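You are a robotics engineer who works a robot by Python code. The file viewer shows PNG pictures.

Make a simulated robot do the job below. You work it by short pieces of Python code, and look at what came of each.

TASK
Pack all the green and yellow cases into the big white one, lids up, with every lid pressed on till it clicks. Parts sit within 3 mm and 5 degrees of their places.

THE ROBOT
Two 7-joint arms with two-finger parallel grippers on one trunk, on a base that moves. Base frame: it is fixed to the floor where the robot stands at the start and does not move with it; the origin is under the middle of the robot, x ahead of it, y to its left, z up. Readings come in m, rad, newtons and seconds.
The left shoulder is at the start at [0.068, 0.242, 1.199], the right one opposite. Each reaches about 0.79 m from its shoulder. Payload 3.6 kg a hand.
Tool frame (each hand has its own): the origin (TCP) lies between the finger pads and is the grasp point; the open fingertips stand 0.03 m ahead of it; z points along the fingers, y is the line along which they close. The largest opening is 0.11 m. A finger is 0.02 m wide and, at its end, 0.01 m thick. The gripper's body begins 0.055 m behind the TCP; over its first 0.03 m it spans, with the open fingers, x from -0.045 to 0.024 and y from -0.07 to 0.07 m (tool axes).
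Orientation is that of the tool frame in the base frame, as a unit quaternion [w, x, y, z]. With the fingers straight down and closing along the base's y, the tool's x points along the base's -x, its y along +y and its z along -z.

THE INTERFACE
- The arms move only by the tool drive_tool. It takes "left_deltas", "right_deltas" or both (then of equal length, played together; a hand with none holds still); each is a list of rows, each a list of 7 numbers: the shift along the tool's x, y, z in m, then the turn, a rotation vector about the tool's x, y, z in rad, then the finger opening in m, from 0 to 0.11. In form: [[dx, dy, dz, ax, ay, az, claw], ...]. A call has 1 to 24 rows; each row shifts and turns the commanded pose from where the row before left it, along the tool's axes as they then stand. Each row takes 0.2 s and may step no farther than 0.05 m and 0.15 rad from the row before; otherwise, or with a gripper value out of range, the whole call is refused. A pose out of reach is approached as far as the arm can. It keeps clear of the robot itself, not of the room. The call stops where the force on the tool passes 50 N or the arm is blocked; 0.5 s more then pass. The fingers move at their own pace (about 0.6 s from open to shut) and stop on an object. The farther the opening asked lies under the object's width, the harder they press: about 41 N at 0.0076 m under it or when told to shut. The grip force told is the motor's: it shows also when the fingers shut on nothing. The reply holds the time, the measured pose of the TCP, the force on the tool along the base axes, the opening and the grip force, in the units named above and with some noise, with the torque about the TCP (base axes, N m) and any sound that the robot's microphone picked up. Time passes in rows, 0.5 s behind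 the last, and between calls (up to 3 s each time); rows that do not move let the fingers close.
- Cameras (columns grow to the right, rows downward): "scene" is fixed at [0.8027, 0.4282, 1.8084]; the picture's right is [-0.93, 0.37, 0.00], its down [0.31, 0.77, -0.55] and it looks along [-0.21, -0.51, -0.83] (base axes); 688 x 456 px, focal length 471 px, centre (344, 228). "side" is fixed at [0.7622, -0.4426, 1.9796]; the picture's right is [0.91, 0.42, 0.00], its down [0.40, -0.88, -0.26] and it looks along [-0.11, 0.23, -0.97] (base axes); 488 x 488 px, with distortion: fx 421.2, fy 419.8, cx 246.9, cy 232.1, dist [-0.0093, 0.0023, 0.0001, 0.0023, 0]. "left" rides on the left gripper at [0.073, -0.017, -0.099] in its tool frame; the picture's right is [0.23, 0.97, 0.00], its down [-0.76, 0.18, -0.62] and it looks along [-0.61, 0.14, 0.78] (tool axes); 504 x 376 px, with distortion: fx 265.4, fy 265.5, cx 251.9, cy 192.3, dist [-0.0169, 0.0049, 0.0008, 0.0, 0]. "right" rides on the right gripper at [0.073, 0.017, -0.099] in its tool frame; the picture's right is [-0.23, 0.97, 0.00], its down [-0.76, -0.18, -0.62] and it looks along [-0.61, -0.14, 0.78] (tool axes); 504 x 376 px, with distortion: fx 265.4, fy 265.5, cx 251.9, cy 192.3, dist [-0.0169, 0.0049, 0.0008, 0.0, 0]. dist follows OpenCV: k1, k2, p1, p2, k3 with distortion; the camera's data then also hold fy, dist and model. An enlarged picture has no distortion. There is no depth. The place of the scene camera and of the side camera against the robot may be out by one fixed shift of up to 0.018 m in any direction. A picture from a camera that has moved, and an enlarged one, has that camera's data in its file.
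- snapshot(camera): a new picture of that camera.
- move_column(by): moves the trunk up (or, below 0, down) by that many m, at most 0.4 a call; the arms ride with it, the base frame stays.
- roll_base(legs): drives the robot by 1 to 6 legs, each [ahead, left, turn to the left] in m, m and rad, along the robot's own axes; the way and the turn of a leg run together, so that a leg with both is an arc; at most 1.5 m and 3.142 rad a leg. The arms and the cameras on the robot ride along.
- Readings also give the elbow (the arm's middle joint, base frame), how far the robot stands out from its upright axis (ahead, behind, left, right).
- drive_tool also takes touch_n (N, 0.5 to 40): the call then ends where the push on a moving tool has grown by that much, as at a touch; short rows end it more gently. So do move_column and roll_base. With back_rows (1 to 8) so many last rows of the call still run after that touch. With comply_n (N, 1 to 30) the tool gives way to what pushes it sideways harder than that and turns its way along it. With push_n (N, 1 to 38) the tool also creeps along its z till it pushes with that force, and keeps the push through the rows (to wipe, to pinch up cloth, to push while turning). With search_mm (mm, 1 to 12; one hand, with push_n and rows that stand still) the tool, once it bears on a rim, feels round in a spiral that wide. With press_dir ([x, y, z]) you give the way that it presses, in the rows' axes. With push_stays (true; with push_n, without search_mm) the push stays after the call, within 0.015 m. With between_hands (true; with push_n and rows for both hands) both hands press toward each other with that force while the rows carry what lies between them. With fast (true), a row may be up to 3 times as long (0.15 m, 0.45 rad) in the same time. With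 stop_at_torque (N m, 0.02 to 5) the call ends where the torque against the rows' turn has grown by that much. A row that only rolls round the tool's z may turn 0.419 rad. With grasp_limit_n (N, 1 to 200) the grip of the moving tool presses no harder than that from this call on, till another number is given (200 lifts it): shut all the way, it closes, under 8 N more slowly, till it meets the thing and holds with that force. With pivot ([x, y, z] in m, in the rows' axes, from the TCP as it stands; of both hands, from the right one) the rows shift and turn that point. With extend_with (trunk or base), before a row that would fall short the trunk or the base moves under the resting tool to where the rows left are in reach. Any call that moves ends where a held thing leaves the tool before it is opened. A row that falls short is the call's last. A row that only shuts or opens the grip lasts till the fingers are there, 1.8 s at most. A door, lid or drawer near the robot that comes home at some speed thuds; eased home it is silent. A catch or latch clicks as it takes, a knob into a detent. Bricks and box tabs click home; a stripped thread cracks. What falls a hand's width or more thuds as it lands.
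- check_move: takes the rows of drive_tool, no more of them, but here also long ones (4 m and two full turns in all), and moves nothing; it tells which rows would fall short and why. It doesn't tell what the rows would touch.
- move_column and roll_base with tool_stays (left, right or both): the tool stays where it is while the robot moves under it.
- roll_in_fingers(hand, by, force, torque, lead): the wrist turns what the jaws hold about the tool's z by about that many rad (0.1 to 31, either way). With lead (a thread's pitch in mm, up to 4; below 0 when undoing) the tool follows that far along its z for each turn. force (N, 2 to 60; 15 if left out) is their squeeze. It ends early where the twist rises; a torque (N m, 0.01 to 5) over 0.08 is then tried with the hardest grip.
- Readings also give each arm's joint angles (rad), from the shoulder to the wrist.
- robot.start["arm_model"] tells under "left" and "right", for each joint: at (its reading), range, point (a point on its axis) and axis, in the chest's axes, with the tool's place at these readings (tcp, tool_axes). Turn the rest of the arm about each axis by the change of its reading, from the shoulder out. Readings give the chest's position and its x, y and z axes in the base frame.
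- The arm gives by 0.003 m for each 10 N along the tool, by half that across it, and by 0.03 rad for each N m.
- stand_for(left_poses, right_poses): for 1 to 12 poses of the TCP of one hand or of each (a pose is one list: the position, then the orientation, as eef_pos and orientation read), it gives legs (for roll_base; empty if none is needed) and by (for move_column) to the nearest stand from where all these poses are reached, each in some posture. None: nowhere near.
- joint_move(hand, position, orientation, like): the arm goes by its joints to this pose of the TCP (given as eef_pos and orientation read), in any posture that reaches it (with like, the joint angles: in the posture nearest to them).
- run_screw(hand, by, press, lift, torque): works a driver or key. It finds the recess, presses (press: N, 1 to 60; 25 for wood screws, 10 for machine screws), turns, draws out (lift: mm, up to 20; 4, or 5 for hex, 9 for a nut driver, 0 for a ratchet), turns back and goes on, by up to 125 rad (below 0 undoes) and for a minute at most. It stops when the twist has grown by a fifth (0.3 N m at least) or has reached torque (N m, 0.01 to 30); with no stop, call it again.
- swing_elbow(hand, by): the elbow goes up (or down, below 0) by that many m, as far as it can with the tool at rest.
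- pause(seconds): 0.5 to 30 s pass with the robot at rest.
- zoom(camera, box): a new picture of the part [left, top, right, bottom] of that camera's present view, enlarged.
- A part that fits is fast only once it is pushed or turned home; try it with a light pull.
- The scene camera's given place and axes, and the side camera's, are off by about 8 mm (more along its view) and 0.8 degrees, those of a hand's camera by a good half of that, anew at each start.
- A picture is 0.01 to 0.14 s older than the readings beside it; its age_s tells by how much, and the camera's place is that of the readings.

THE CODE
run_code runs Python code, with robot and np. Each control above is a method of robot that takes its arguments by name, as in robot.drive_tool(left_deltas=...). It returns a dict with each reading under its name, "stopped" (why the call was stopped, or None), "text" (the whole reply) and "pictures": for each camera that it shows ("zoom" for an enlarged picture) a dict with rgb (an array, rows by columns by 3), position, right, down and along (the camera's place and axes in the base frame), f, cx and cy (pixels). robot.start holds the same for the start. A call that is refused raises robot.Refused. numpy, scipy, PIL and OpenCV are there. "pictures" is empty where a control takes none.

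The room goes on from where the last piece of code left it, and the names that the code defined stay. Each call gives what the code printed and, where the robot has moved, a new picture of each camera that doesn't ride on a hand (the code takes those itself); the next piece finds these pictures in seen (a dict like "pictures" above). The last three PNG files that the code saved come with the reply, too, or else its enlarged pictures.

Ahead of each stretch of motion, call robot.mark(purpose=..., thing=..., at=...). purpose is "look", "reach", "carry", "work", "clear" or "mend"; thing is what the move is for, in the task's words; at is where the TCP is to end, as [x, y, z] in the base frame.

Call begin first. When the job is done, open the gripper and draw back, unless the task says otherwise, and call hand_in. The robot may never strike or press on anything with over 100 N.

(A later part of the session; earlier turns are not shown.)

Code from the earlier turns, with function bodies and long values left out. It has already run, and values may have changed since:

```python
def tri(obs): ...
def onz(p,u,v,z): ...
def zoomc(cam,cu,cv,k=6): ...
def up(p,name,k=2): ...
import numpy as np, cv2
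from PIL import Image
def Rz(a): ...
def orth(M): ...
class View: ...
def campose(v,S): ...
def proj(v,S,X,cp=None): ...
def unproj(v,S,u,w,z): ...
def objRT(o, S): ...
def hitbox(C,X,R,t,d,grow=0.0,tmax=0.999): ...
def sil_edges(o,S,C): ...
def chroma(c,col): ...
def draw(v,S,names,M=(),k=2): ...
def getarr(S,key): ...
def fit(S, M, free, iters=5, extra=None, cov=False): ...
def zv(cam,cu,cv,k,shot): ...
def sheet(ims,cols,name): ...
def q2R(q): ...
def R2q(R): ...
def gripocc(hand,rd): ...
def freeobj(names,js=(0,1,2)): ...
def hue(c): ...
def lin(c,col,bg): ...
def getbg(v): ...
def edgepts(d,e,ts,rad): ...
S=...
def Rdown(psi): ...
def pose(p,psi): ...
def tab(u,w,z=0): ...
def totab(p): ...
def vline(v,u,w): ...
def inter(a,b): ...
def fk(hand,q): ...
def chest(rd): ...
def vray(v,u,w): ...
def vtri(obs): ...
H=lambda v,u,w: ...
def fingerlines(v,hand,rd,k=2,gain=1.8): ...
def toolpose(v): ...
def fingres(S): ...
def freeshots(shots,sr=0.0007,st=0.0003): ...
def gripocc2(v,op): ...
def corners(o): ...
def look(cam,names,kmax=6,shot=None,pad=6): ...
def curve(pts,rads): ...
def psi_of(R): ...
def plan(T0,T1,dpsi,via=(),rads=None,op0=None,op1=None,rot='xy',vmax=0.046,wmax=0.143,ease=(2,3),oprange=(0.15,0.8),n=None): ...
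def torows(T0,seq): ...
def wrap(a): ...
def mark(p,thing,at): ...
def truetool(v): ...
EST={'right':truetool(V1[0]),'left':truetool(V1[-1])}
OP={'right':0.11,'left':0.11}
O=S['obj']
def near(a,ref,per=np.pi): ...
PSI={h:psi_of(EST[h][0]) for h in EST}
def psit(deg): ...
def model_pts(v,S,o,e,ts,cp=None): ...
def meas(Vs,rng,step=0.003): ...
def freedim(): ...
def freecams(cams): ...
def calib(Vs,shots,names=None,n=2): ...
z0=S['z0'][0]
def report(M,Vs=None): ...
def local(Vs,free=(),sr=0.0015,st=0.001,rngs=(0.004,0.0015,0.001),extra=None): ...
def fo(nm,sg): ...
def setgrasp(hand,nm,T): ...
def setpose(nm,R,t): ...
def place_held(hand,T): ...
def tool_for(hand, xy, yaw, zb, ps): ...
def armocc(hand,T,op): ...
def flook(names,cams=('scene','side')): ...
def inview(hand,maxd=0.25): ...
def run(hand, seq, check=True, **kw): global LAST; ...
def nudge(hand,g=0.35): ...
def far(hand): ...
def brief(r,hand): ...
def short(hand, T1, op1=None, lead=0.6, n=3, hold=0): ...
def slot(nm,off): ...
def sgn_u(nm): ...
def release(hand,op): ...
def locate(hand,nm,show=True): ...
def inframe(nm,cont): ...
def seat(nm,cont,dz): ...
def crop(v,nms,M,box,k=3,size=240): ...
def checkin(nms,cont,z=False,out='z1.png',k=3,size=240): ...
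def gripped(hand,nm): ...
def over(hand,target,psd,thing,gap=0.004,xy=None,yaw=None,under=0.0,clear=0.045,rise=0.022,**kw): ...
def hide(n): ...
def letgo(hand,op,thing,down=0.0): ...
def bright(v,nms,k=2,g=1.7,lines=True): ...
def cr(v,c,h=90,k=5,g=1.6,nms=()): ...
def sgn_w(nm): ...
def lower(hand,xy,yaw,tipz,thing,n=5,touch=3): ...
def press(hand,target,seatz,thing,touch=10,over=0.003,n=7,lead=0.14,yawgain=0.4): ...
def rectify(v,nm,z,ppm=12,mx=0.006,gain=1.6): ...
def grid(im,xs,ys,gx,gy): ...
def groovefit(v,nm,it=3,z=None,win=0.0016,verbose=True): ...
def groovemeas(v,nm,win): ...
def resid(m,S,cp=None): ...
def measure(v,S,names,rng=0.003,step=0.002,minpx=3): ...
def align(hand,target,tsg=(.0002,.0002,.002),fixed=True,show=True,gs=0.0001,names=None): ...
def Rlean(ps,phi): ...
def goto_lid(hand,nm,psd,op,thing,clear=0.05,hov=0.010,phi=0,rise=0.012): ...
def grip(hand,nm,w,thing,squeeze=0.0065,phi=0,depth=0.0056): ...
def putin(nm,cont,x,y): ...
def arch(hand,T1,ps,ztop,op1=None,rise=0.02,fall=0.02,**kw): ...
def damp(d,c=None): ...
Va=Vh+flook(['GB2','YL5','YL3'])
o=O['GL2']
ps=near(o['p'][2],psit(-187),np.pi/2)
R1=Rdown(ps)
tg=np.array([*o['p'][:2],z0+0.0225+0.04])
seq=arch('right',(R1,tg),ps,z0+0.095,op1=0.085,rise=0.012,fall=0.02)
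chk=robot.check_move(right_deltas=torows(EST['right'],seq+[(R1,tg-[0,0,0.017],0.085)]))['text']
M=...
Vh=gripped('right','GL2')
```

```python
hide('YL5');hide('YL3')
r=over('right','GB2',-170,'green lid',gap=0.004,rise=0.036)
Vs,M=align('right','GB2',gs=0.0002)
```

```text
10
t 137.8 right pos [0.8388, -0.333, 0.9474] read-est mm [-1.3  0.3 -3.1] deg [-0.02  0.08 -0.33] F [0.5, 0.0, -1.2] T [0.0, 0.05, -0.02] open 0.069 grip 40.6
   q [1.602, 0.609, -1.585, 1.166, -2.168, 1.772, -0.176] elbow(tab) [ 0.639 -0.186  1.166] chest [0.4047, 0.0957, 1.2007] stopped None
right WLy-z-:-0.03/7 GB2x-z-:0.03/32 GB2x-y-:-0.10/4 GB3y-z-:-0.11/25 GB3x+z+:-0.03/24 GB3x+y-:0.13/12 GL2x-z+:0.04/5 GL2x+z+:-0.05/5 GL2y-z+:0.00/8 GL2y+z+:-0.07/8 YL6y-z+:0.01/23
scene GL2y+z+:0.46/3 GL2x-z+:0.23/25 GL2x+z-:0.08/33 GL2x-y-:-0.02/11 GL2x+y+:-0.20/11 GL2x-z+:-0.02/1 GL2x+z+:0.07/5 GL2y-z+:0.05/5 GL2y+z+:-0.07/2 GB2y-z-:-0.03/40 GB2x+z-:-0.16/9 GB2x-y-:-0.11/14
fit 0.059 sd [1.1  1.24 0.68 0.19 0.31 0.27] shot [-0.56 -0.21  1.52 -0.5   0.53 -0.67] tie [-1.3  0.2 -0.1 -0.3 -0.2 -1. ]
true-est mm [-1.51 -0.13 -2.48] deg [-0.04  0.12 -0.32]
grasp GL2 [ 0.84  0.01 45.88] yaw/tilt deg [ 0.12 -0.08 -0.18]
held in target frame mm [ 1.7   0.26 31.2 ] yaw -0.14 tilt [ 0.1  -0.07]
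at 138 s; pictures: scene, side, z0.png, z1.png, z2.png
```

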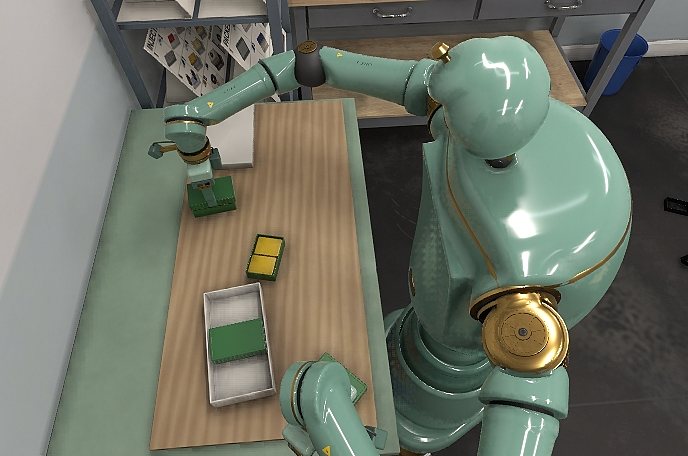

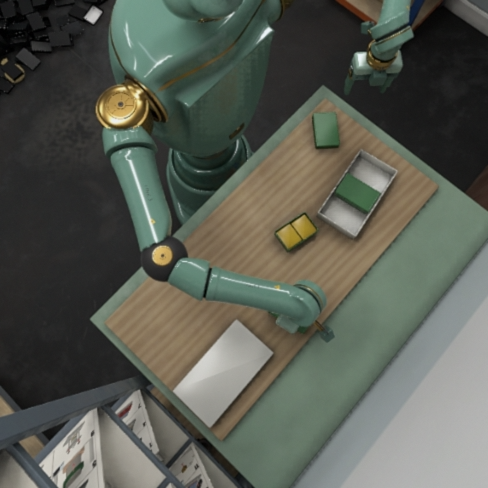

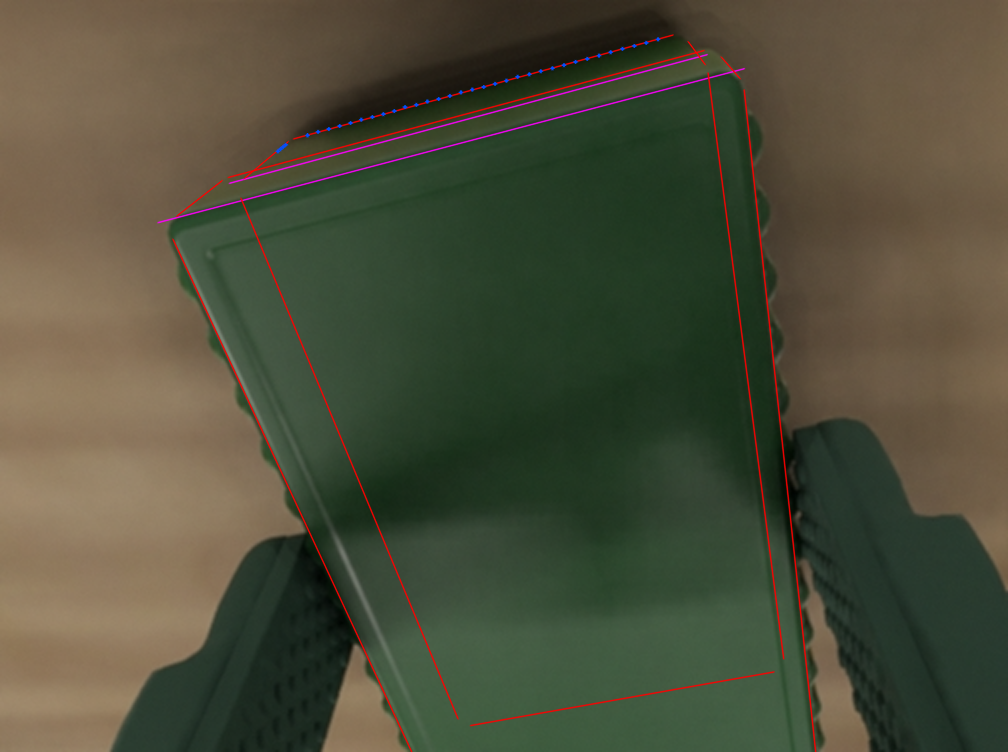

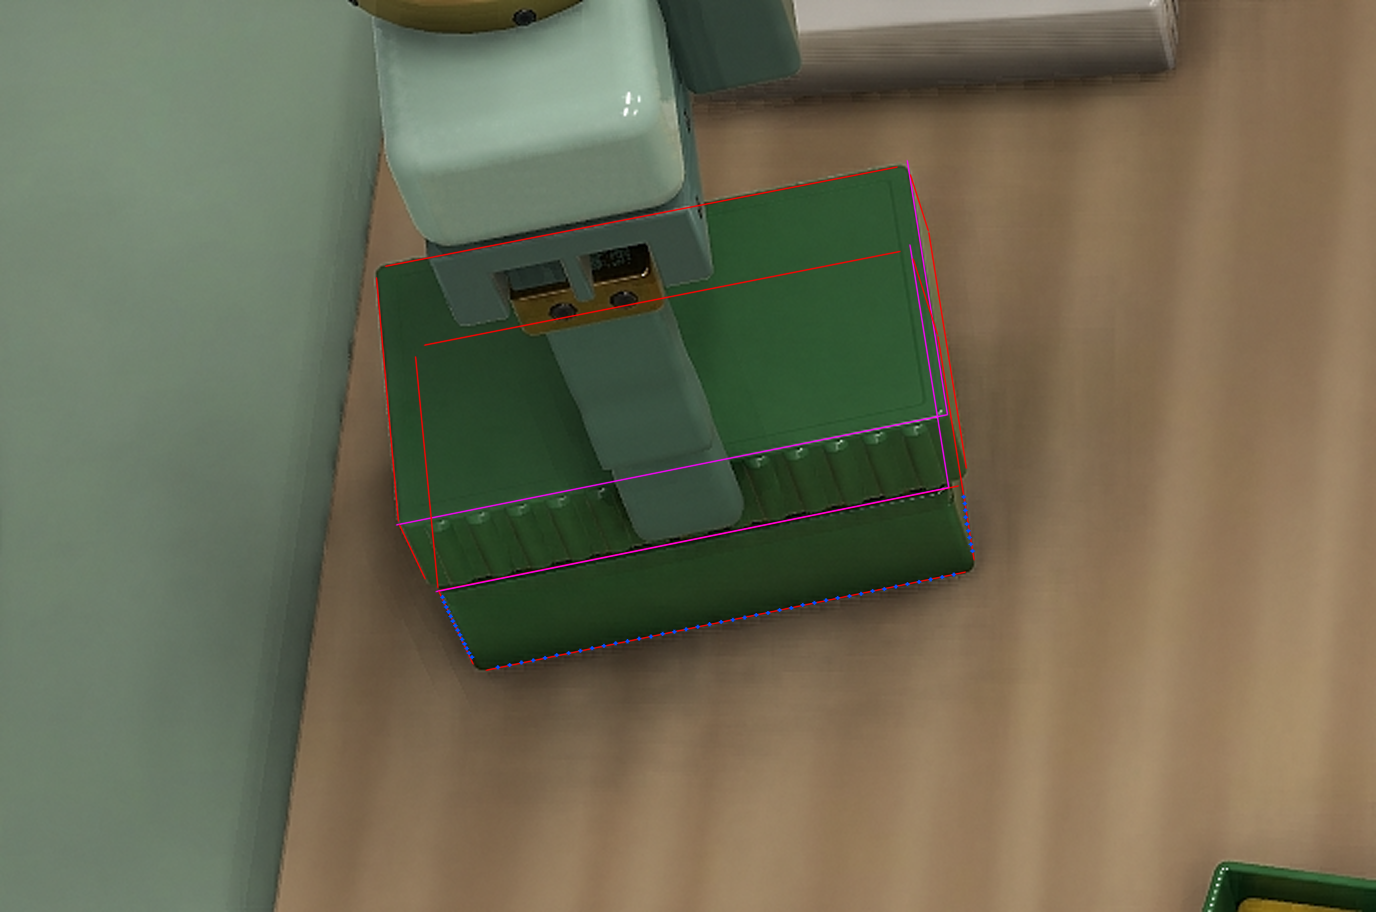

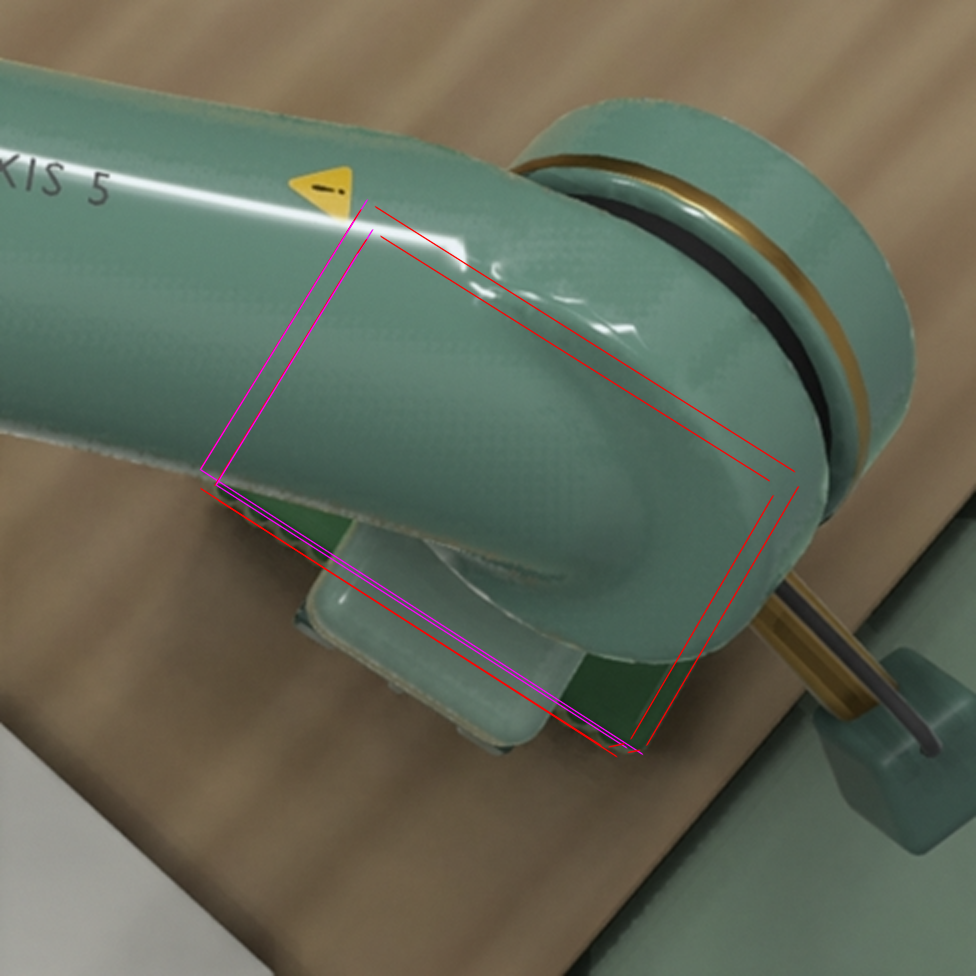

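```python
r=press('right','GB2',0.009,'green lid',touch=14,over=0.004,n=9,lead=0.11)
Vs,M=align('right','GB2',tsg=(.001,.001,.02),gs=0.0003)
```

```text
t 139.9 right pos [0.8414, -0.334, 0.9254] read-est mm [ 2.  -0.6  3.5] deg [-0.1  -0.14 -0.07] F [-1.2, -0.8, 5.1] T [-0.01, 0.07, 0.01] open 0.069 grip 40.6
   q [1.559, 0.588, -1.581, 1.126, -2.169, 1.723, -0.173] elbow(tab) [ 0.642 -0.182  1.158] chest [0.4043, 0.0977, 1.2007] stopped None
   >> heard : snap
right WLy-z-:-0.40/3 GL2x-z+:0.01/5 GL2x+z+:-0.02/5 GL2y-z+:-0.03/8 GL2y+z+:-0.03/8
scene GL2x-z+:0.24/31 GL2x+z-:-0.00/33 GL2x-y-:-0.12/11 GL2x+y+:-0.21/11 GL2x-z+:-0.02/2 GL2x+z+:0.05/5 GL2y-z+:0.04/4 GL2y+z+:-0.04/2 GB2y-z-:0.01/29
fit 0.061 sd [1.46 1.41 1.31 0.2  0.45 0.5 ] shot [ 0.04  0.18 -0.12 -0.64  0.94 -0.14] tie [-0.1  0.2 -0.1 -0.1 -0.1 -0.4]
true-est mm [1.36 0.28 4.31] deg [-0.   -0.09 -0.05]
grasp GL2 [ 0.8  -0.04 45.91] yaw/tilt deg [ 0.   -0.11 -0.22]
held in target frame mm [-0.41 -0.19  9.29] yaw -0.04 tilt [0.13 0.05]
at 140 s; pictures: scene, side, z0.png, z1.png, z2.png
```

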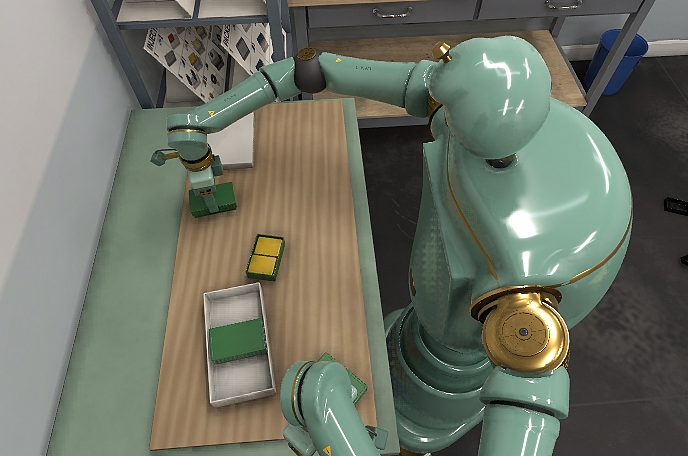

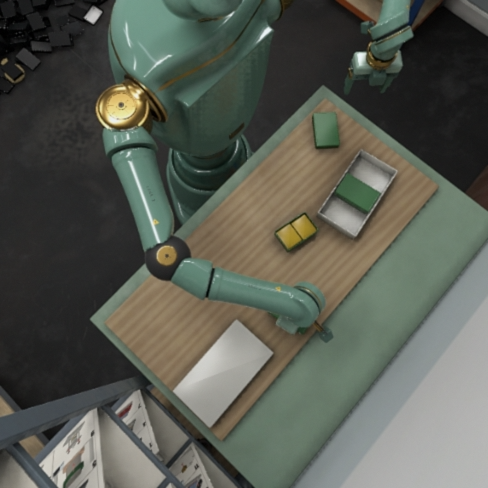

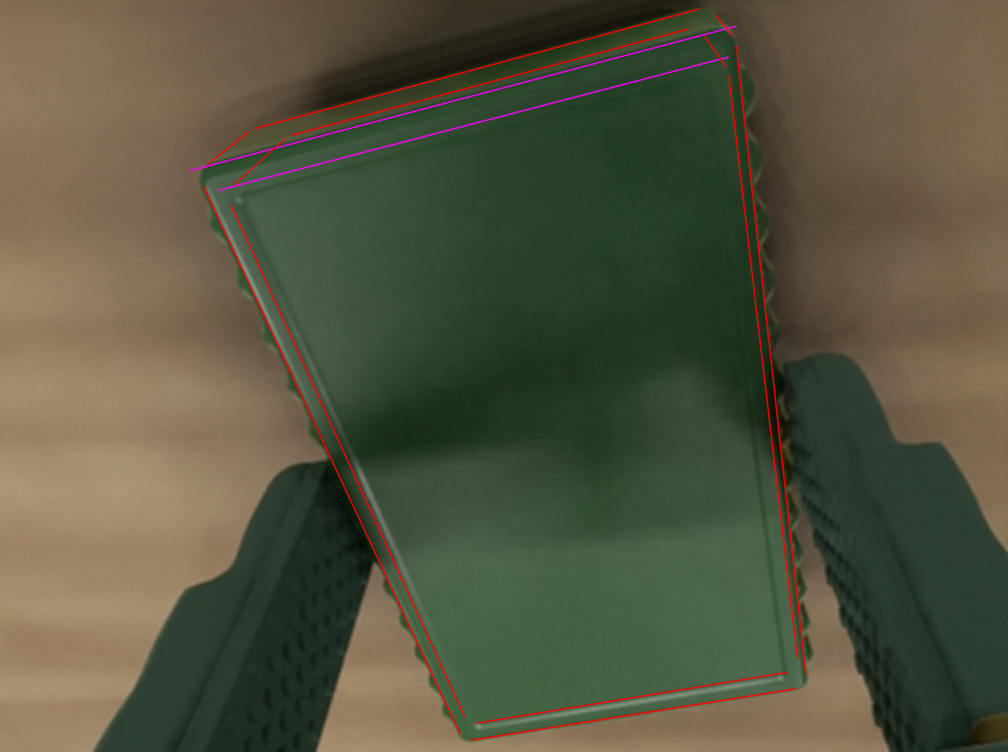

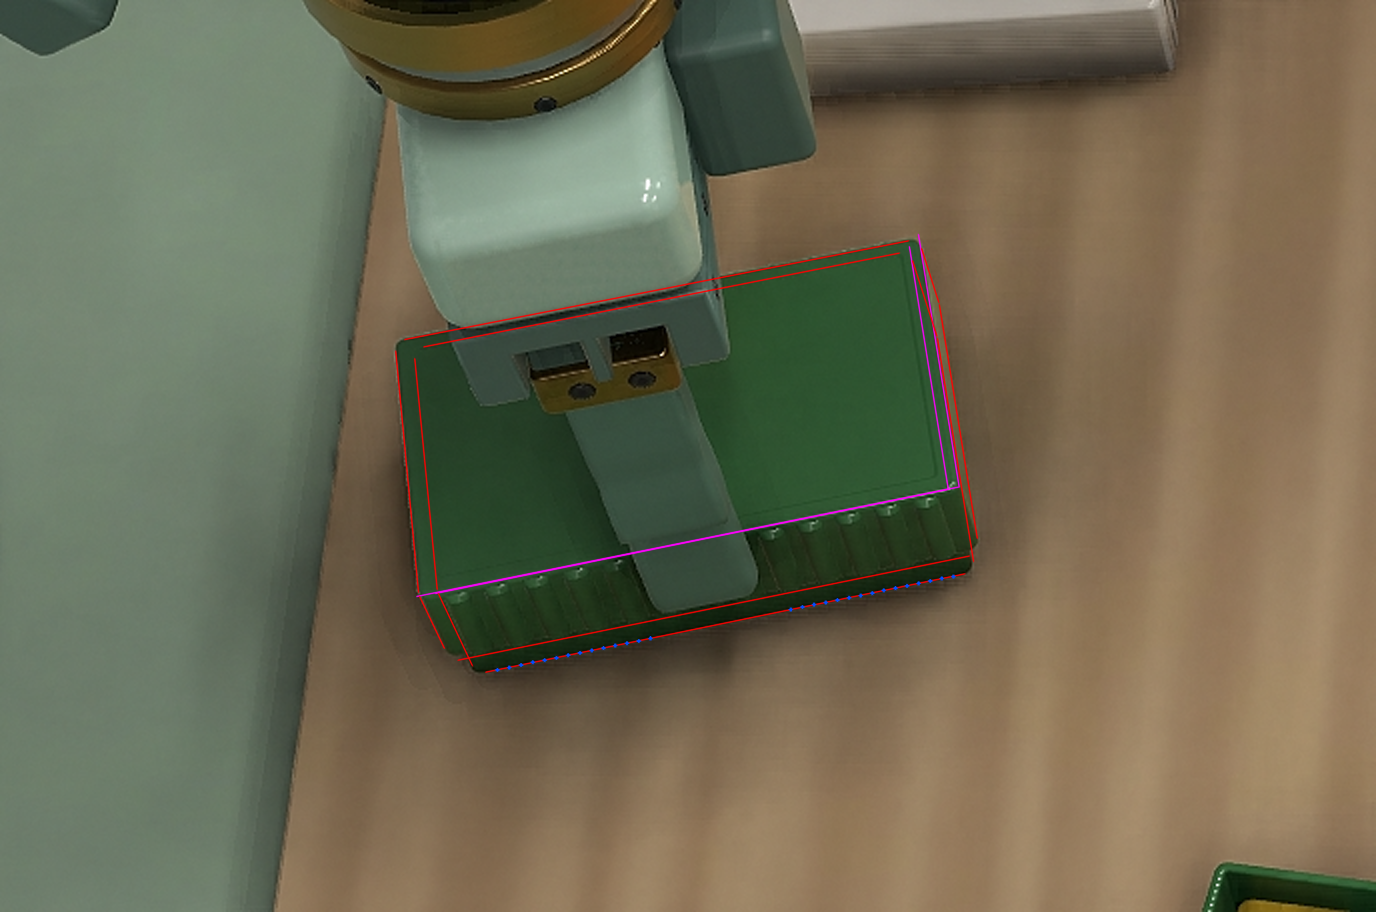

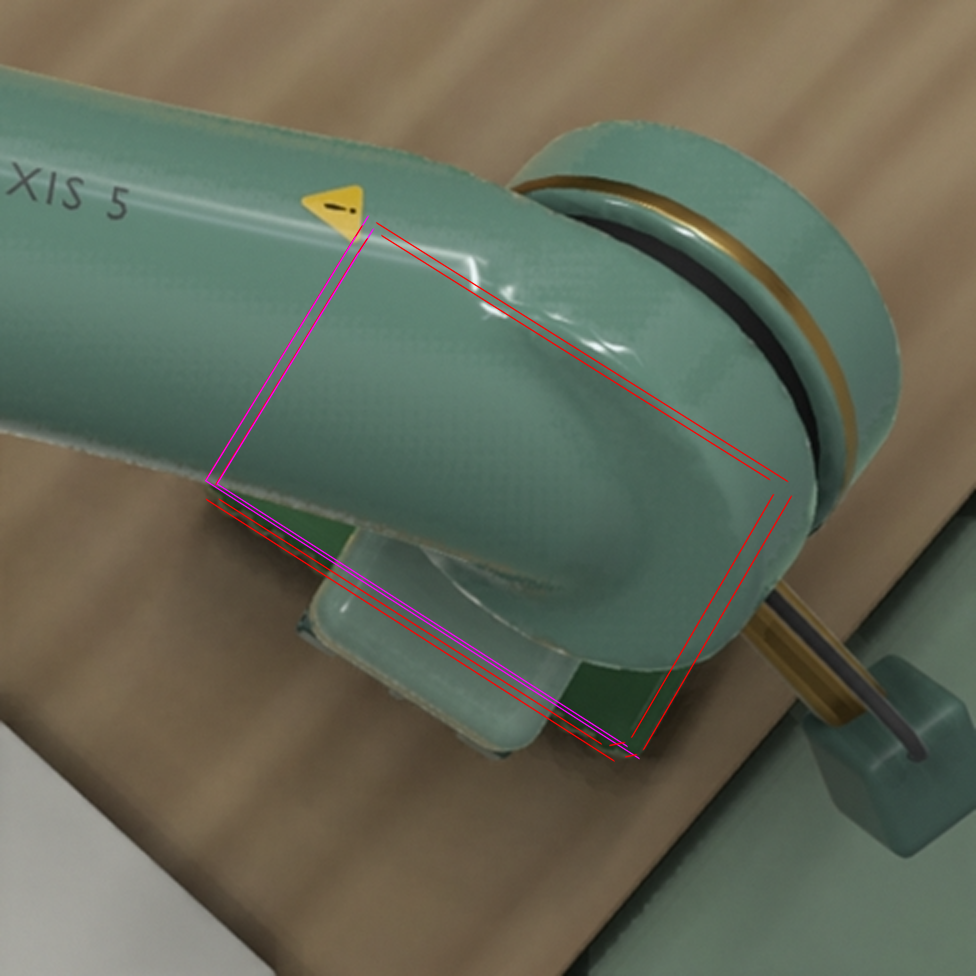

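```python
hide('GB2');nudge('right')
xy=slot('WB',-0.0733*sgn_w('WB'));yw=O['WB']['p'][2]+np.pi/2;print(totab(xy))
T1,ps=tool_for('right',xy,yw,z0+0.0393+0.009+0.004,psit(-172))
chk=robot.check_move(right_deltas=torows(EST['right'],plan(EST['right'],T1,ps-PSI['right'],op0=OP['right'],op1=OP['right'])+[(T1[0],T1[1]-[0,0,0.03],OP['right'])]))['text'];print(chk)
if 'every row is in reach' in chk:
    r=over('right','WB',-172,'green case',gap=0.004,xy=xy,yaw=yw,under=0.009,rise=0.036,clear=0.05)
    Vs,M=align('right','WB',gs=0.0002)
```

```text
true-cmd mm [-0.16  0.15  1.83] deg [-0.04  0.02 -0.37]
[0.8349 0.2307 0.    ]
every row is in reach
13
t 142.8 right pos [0.8645, -0.0356, 0.9684] read-est mm [-0.4 -2.9 -0.8] deg [ 0.33 -0.24  0.33] F [-0.3, 0.4, -0.3] T [0.0, 0.0, 0.0] open 0.069 grip 40.5
   q [1.606, 0.054, -1.546, 1.196, -2.264, 1.873, 0.387] elbow(tab) [ 0.686 -0.023  1.17 ] chest [0.4043, 0.0969, 1.2009] stopped None
right GL1x+z+:0.01/5 GL1y-z+:-0.28/4 GL1y+z+:0.03/6 GB3y-z-:0.11/40 GB3x-z+:-0.07/29 GB3x+z-:0.02/3 GB3x-y-:-0.17/14 GL2x-z+:-0.04/5 GL2x+z+:0.02/4 GL2y-z+:-0.01/8 GL2y+z+:-0.20/8 YL4y+z+:0.03/26 WBy-z-:-0.19/31 WBy+z+:0.05/8 WBx-z+:0.10/3 WBx+z+:-0.04/17
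scene GL2x-z+:0.12/2 GL2x+z-:0.25/4 GL2x-y-:0.14/3 GL2x+y+:0.14/7 GL2x+z+:0.12/5 GL2y-z+:0.04/2 WBy-z+:0.02/29 WBy+z-:-0.21/31 WBx+z-:0.16/28 WBx-y+:-0.01/19 WBx+y-:0.01/19
side GL2x-z+:-0.10/3 WBy-z+:0.21/10 WBx-z-:-1.16/29 WBx-y-:-0.16/19
fit 0.09 sd [0.65 1.08 0.69 0.18 0.17 0.18] shot [-0.73 -0.37  0.19 -0.23  0.62 -0.66] tie [ 0.3 -0.4 -0.1  0.2  0.1  0. ]
true-est mm [-0.89 -2.12 -1.02] deg [ 0.21 -0.13  0.26]
grasp GL2 [ 0.87  0.03 45.93] yaw/tilt deg [ 0.01 -0.09 -0.19]
held in target frame mm [-75.19   0.45  51.3 ] yaw 0.25 tilt [-0.26  0.08]
at 143 s; pictures: scene, side, z0.png, z1.png, z2.png
```

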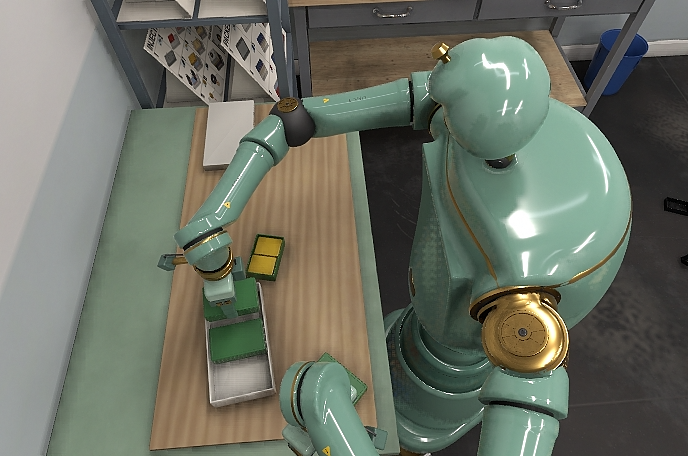

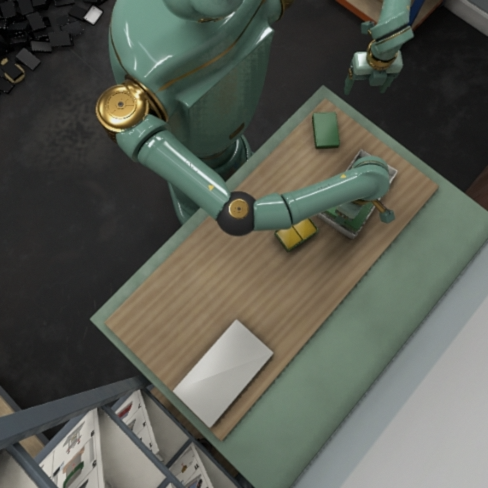

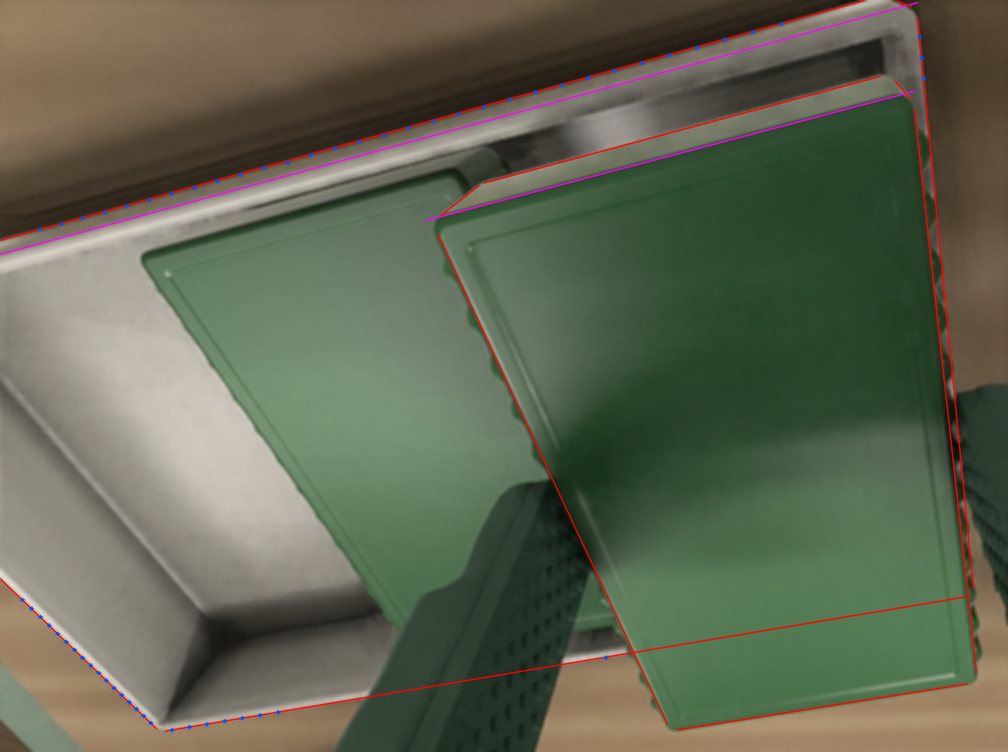

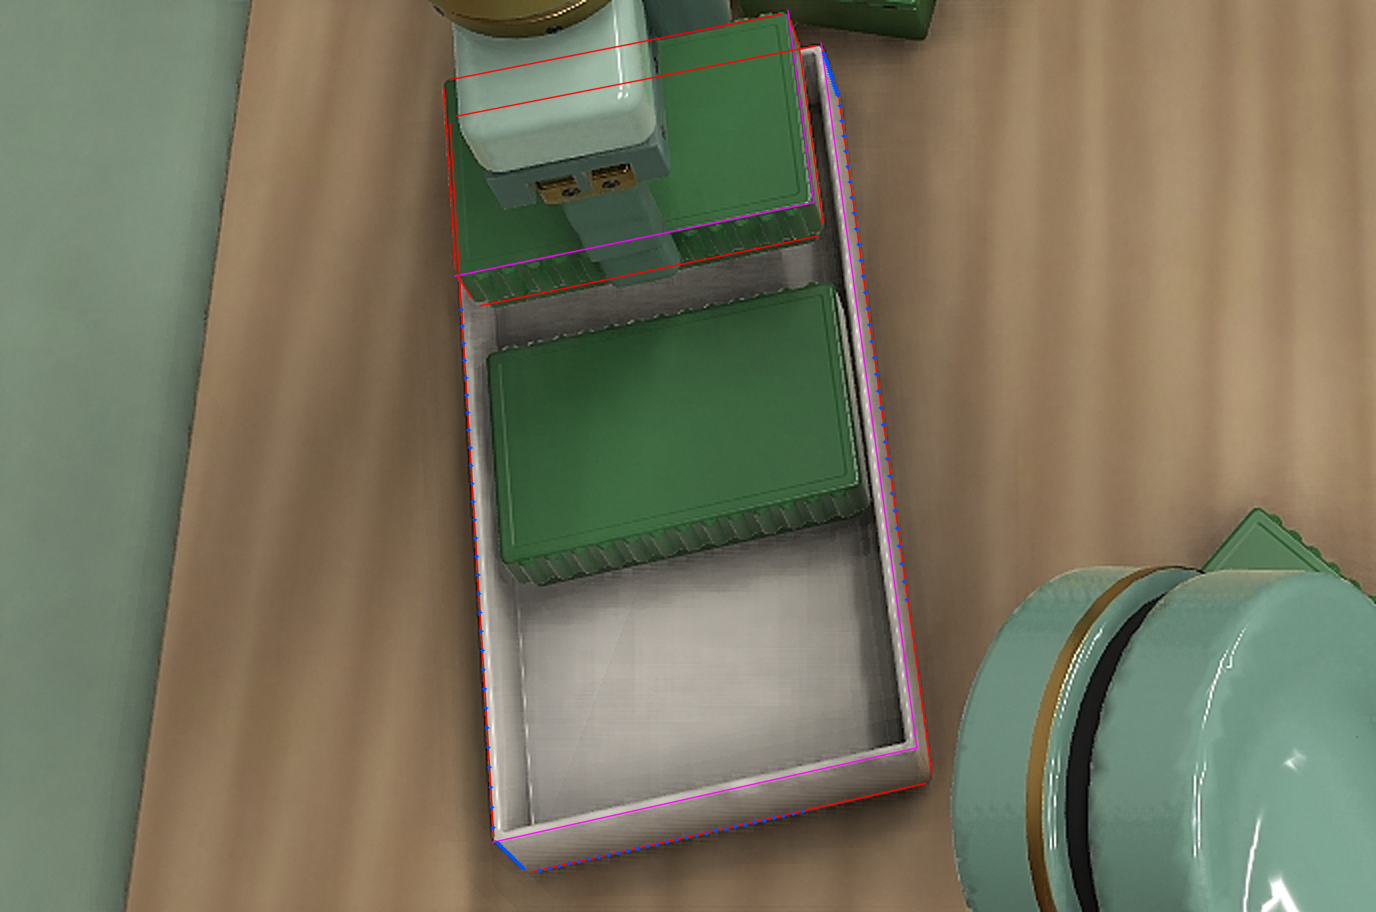

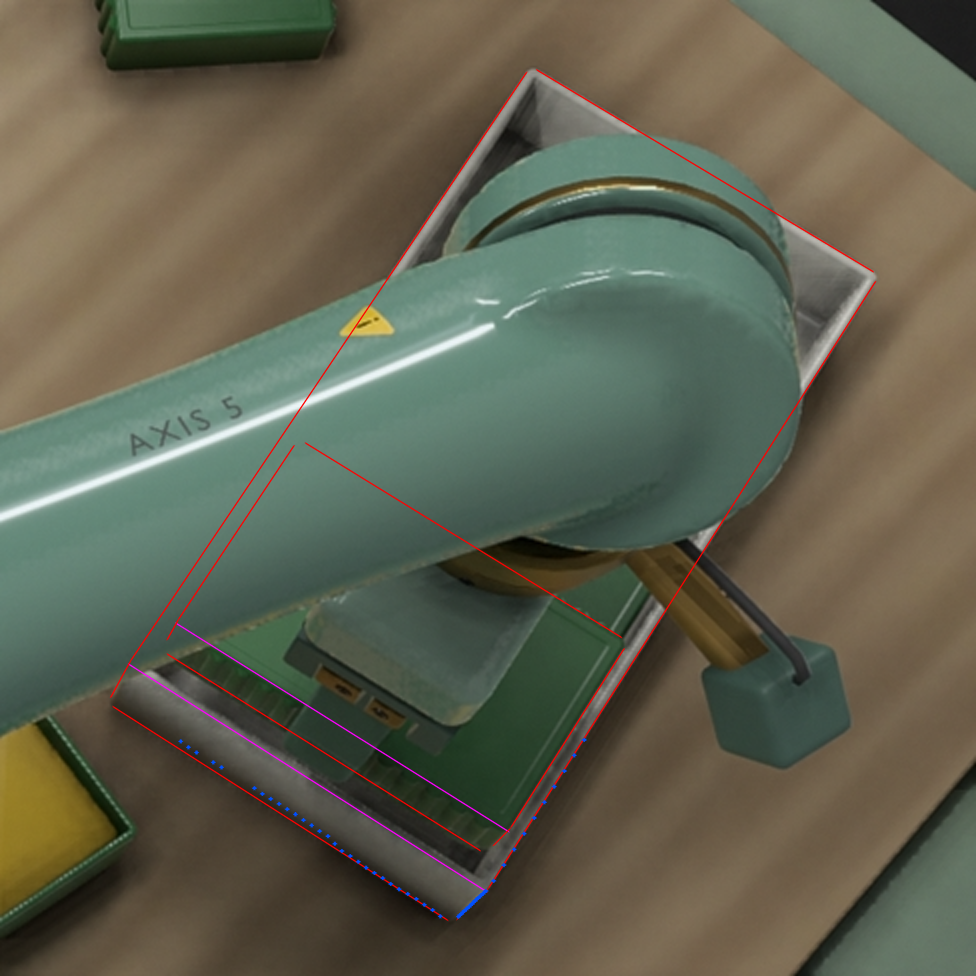

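```python
r=lower('right',slot('WB',-0.0732*sgn_w('WB')),O['WB']['p'][2]+np.pi/2,z0+0.0396,'green case',n=7,touch=3)
Vs,M=align('right','WB',gs=0.0002)
R,t=EST['right'];print('tip',t[2]-0.03-z0)
```

```text
t 144.6 right pos [0.8659, -0.0329, 0.9414] read-est mm [1.6 1.  0.8] deg [ 0.01  0.02 -0.36] F [-0.1, -0.1, -2.8] T [0.0, 0.04, 0.0] open 0.069 grip 40.7
   q [1.555, 0.037, -1.56, 1.161, -2.279, 1.826, 0.403] elbow(tab) [ 0.68  -0.016  1.152] chest [0.4043, 0.0969, 1.2009] stopped None
right GL1x+z+:0.01/5 GL1y-z+:0.08/3 GL1y+z+:-0.23/5 GB3y-z-:0.03/38 GL2x+z+:-0.52/1 GL2y-z+:0.01/7 GL2y+z+:-0.09/7 YL4y+z+:-0.00/9 WBy-z-:-0.10/28 WBy+z+:-0.02/11 WBx-z+:0.03/16 WBx+z+:-0.12/10
scene GL2y-z+:-0.04/1 WBy-z+:0.00/32 WBy+z-:-0.19/31 WBx-z+:-0.02/5 WBx+z-:0.17/28 WBx-y+:0.05/19 WBx+y-:0.00/19
side WBy-z+:0.13/8 WBx-z-:-0.71/26 WBx-y-:-0.22/19
fit 0.085 sd [0.67 1.22 0.78 0.21 0.16 0.18] shot [ 0.16  0.92 -0.08 -0.64  0.95 -1.19] tie [ 0.7 -0.1 -0.3 -0.1 -0.4 -0.1]
true-est mm [1.15 1.82 0.56] deg [ 0.    0.13 -0.31]
grasp GL2 [ 1.04  0.04 45.98] yaw/tilt deg [-0.01 -0.16 -0.2 ]
held in target frame mm [-72.32  -0.63  24.17] yaw -0.19 tilt [-0.22  0.01]
tip 0.040158085014137535
at 145 s; pictures: scene, side, z0.png, z1.png, z2.png
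```

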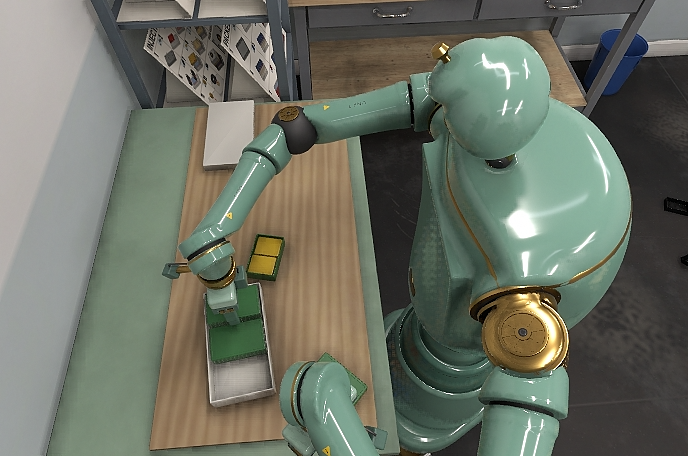

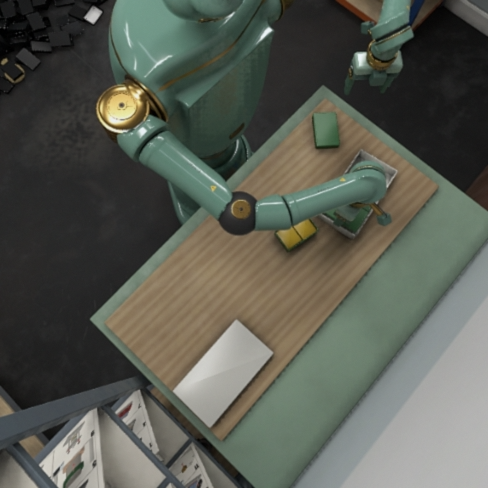

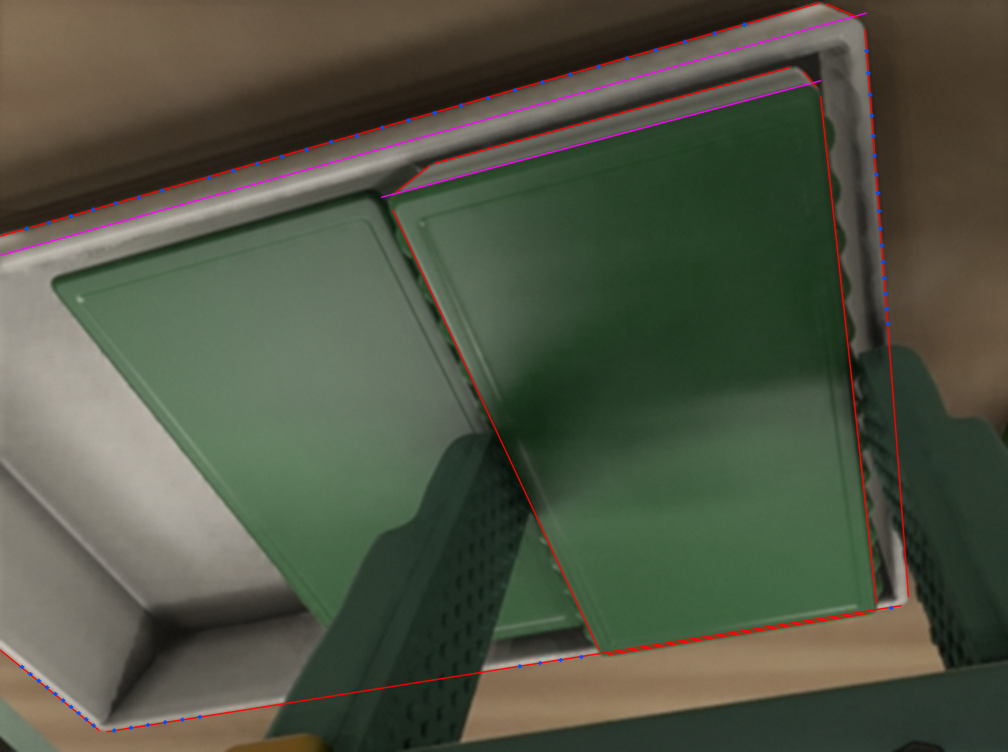

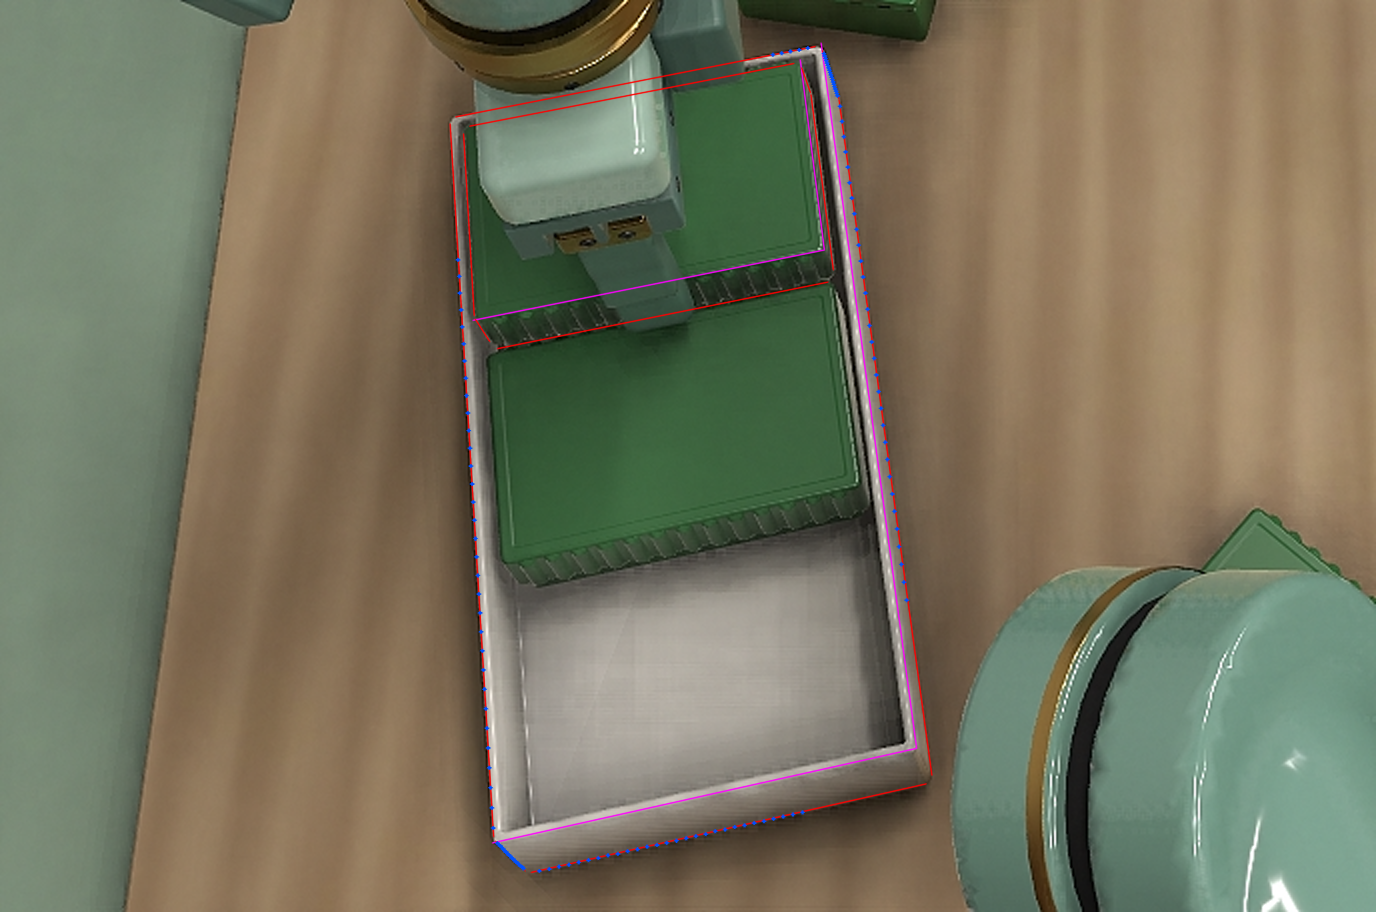

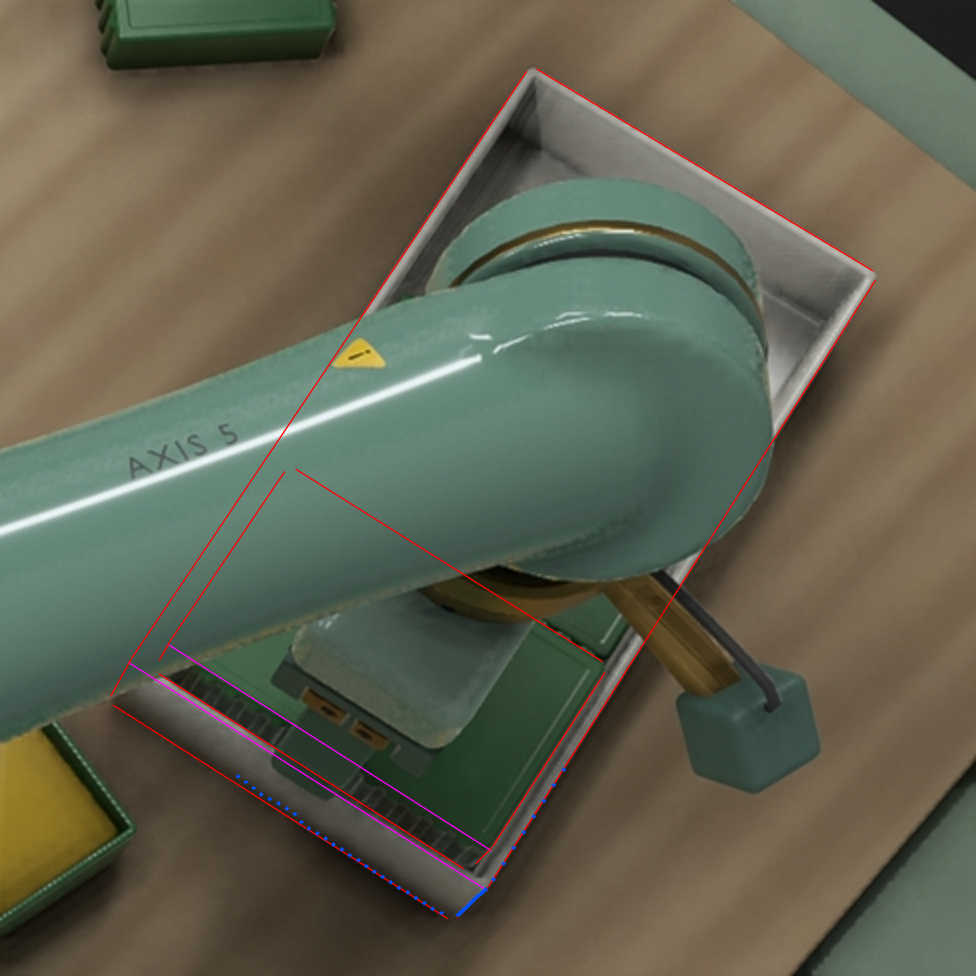

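```python
r=letgo('right',0.076,'green case',down=0.0005)
seat('GL2','WB',0.0118)
Vh=look('right',inview('right'));Va=Vh+flook(['WB','GL1','GL2'])
M,e,sd=local(Va,fo('WB',(.0005,.0005,.005))+fo('GL1',(.001,.001,.02))+fo('GL2',(.002,.002,.03,.002)),rngs=(0.002,0.001));report(M);inframe('GL1','WB');inframe('GL2','WB')
EST['right']=truetool(Vh[0])
for i,v in enumerate([x for x in Va if x.names==['WB']][:2]): Image.fromarray(draw(v,S,['WB','GL1','GL2'],M,k=2)).save('z%d.png'%i)
```

```text
t 145.3 right pos [0.8663, -0.0307, 0.9436] read-est mm [0.8 1.4 3. ] deg [ 0.01 -0.11 -0.05] F [0.2, 0.1, -0.3] T [0.01, -0.01, 0.01] open 0.076 grip 0.0
   q [1.557, 0.035, -1.56, 1.157, -2.278, 1.826, 0.4] elbow(tab) [ 0.684 -0.014  1.151] chest [0.4043, 0.0969, 1.201] stopped None
GL1x-z+:-0.17/1 GL1x+z+:0.04/5 GL1y-z+:0.07/3 GL1y+z+:-0.17/5 GB3y-z-:-0.01/36 GL2x-z+:-0.00/5 GL2y-z+:-0.08/7 GL2y+z+:-0.03/8 YL4y+z+:-0.01/11 WBy-z-:-0.14/28 WBy+z+:0.03/24 WBx-z+:0.02/22 WBx+z+:-0.16/10 WBy-z+:0.02/31 WBy+z-:-0.25/31 WBx-z+:-0.09/6 WBx+z-:0.16/28 WBx-y+:-0.10/19 WBx+y-:0.01/19 GL1y+z-:0.60/12 GL1x+z+:0.05/33 GL1x-y-:-1.10/6 GL1x+y+:-0.43/11 GL1x-z+:-0.01/5 GL1x+z+:-0.03/5 GL1y-z+:0.06/2 GL1y+z+:0.01/4 GL2x-z+:0.08/3 GL2x-y-:-0.41/8 GL2x+y+:-0.60/8 GL2x+z+:-0.01/5 GL2y-z+:0.03/2 WBy-z+:0.08/8 WBy+z+:0.00/2 WBx-z-:-0.76/28 WBx-y-:-0.13/19 GL2x-z+:-0.25/20 GL2x-y+:-0.68/7 GL2x-z+:-0.01/2
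GL1 in WB [-0.33 -0.32 11.8 ] yaw 0.6 tilt [0. 0.]
GL2 in WB [-72.06  -0.13  11.83] yaw -0.09 tilt [0. 0.]
at 145 s; pictures: scene, side, z0.png, z1.png
```

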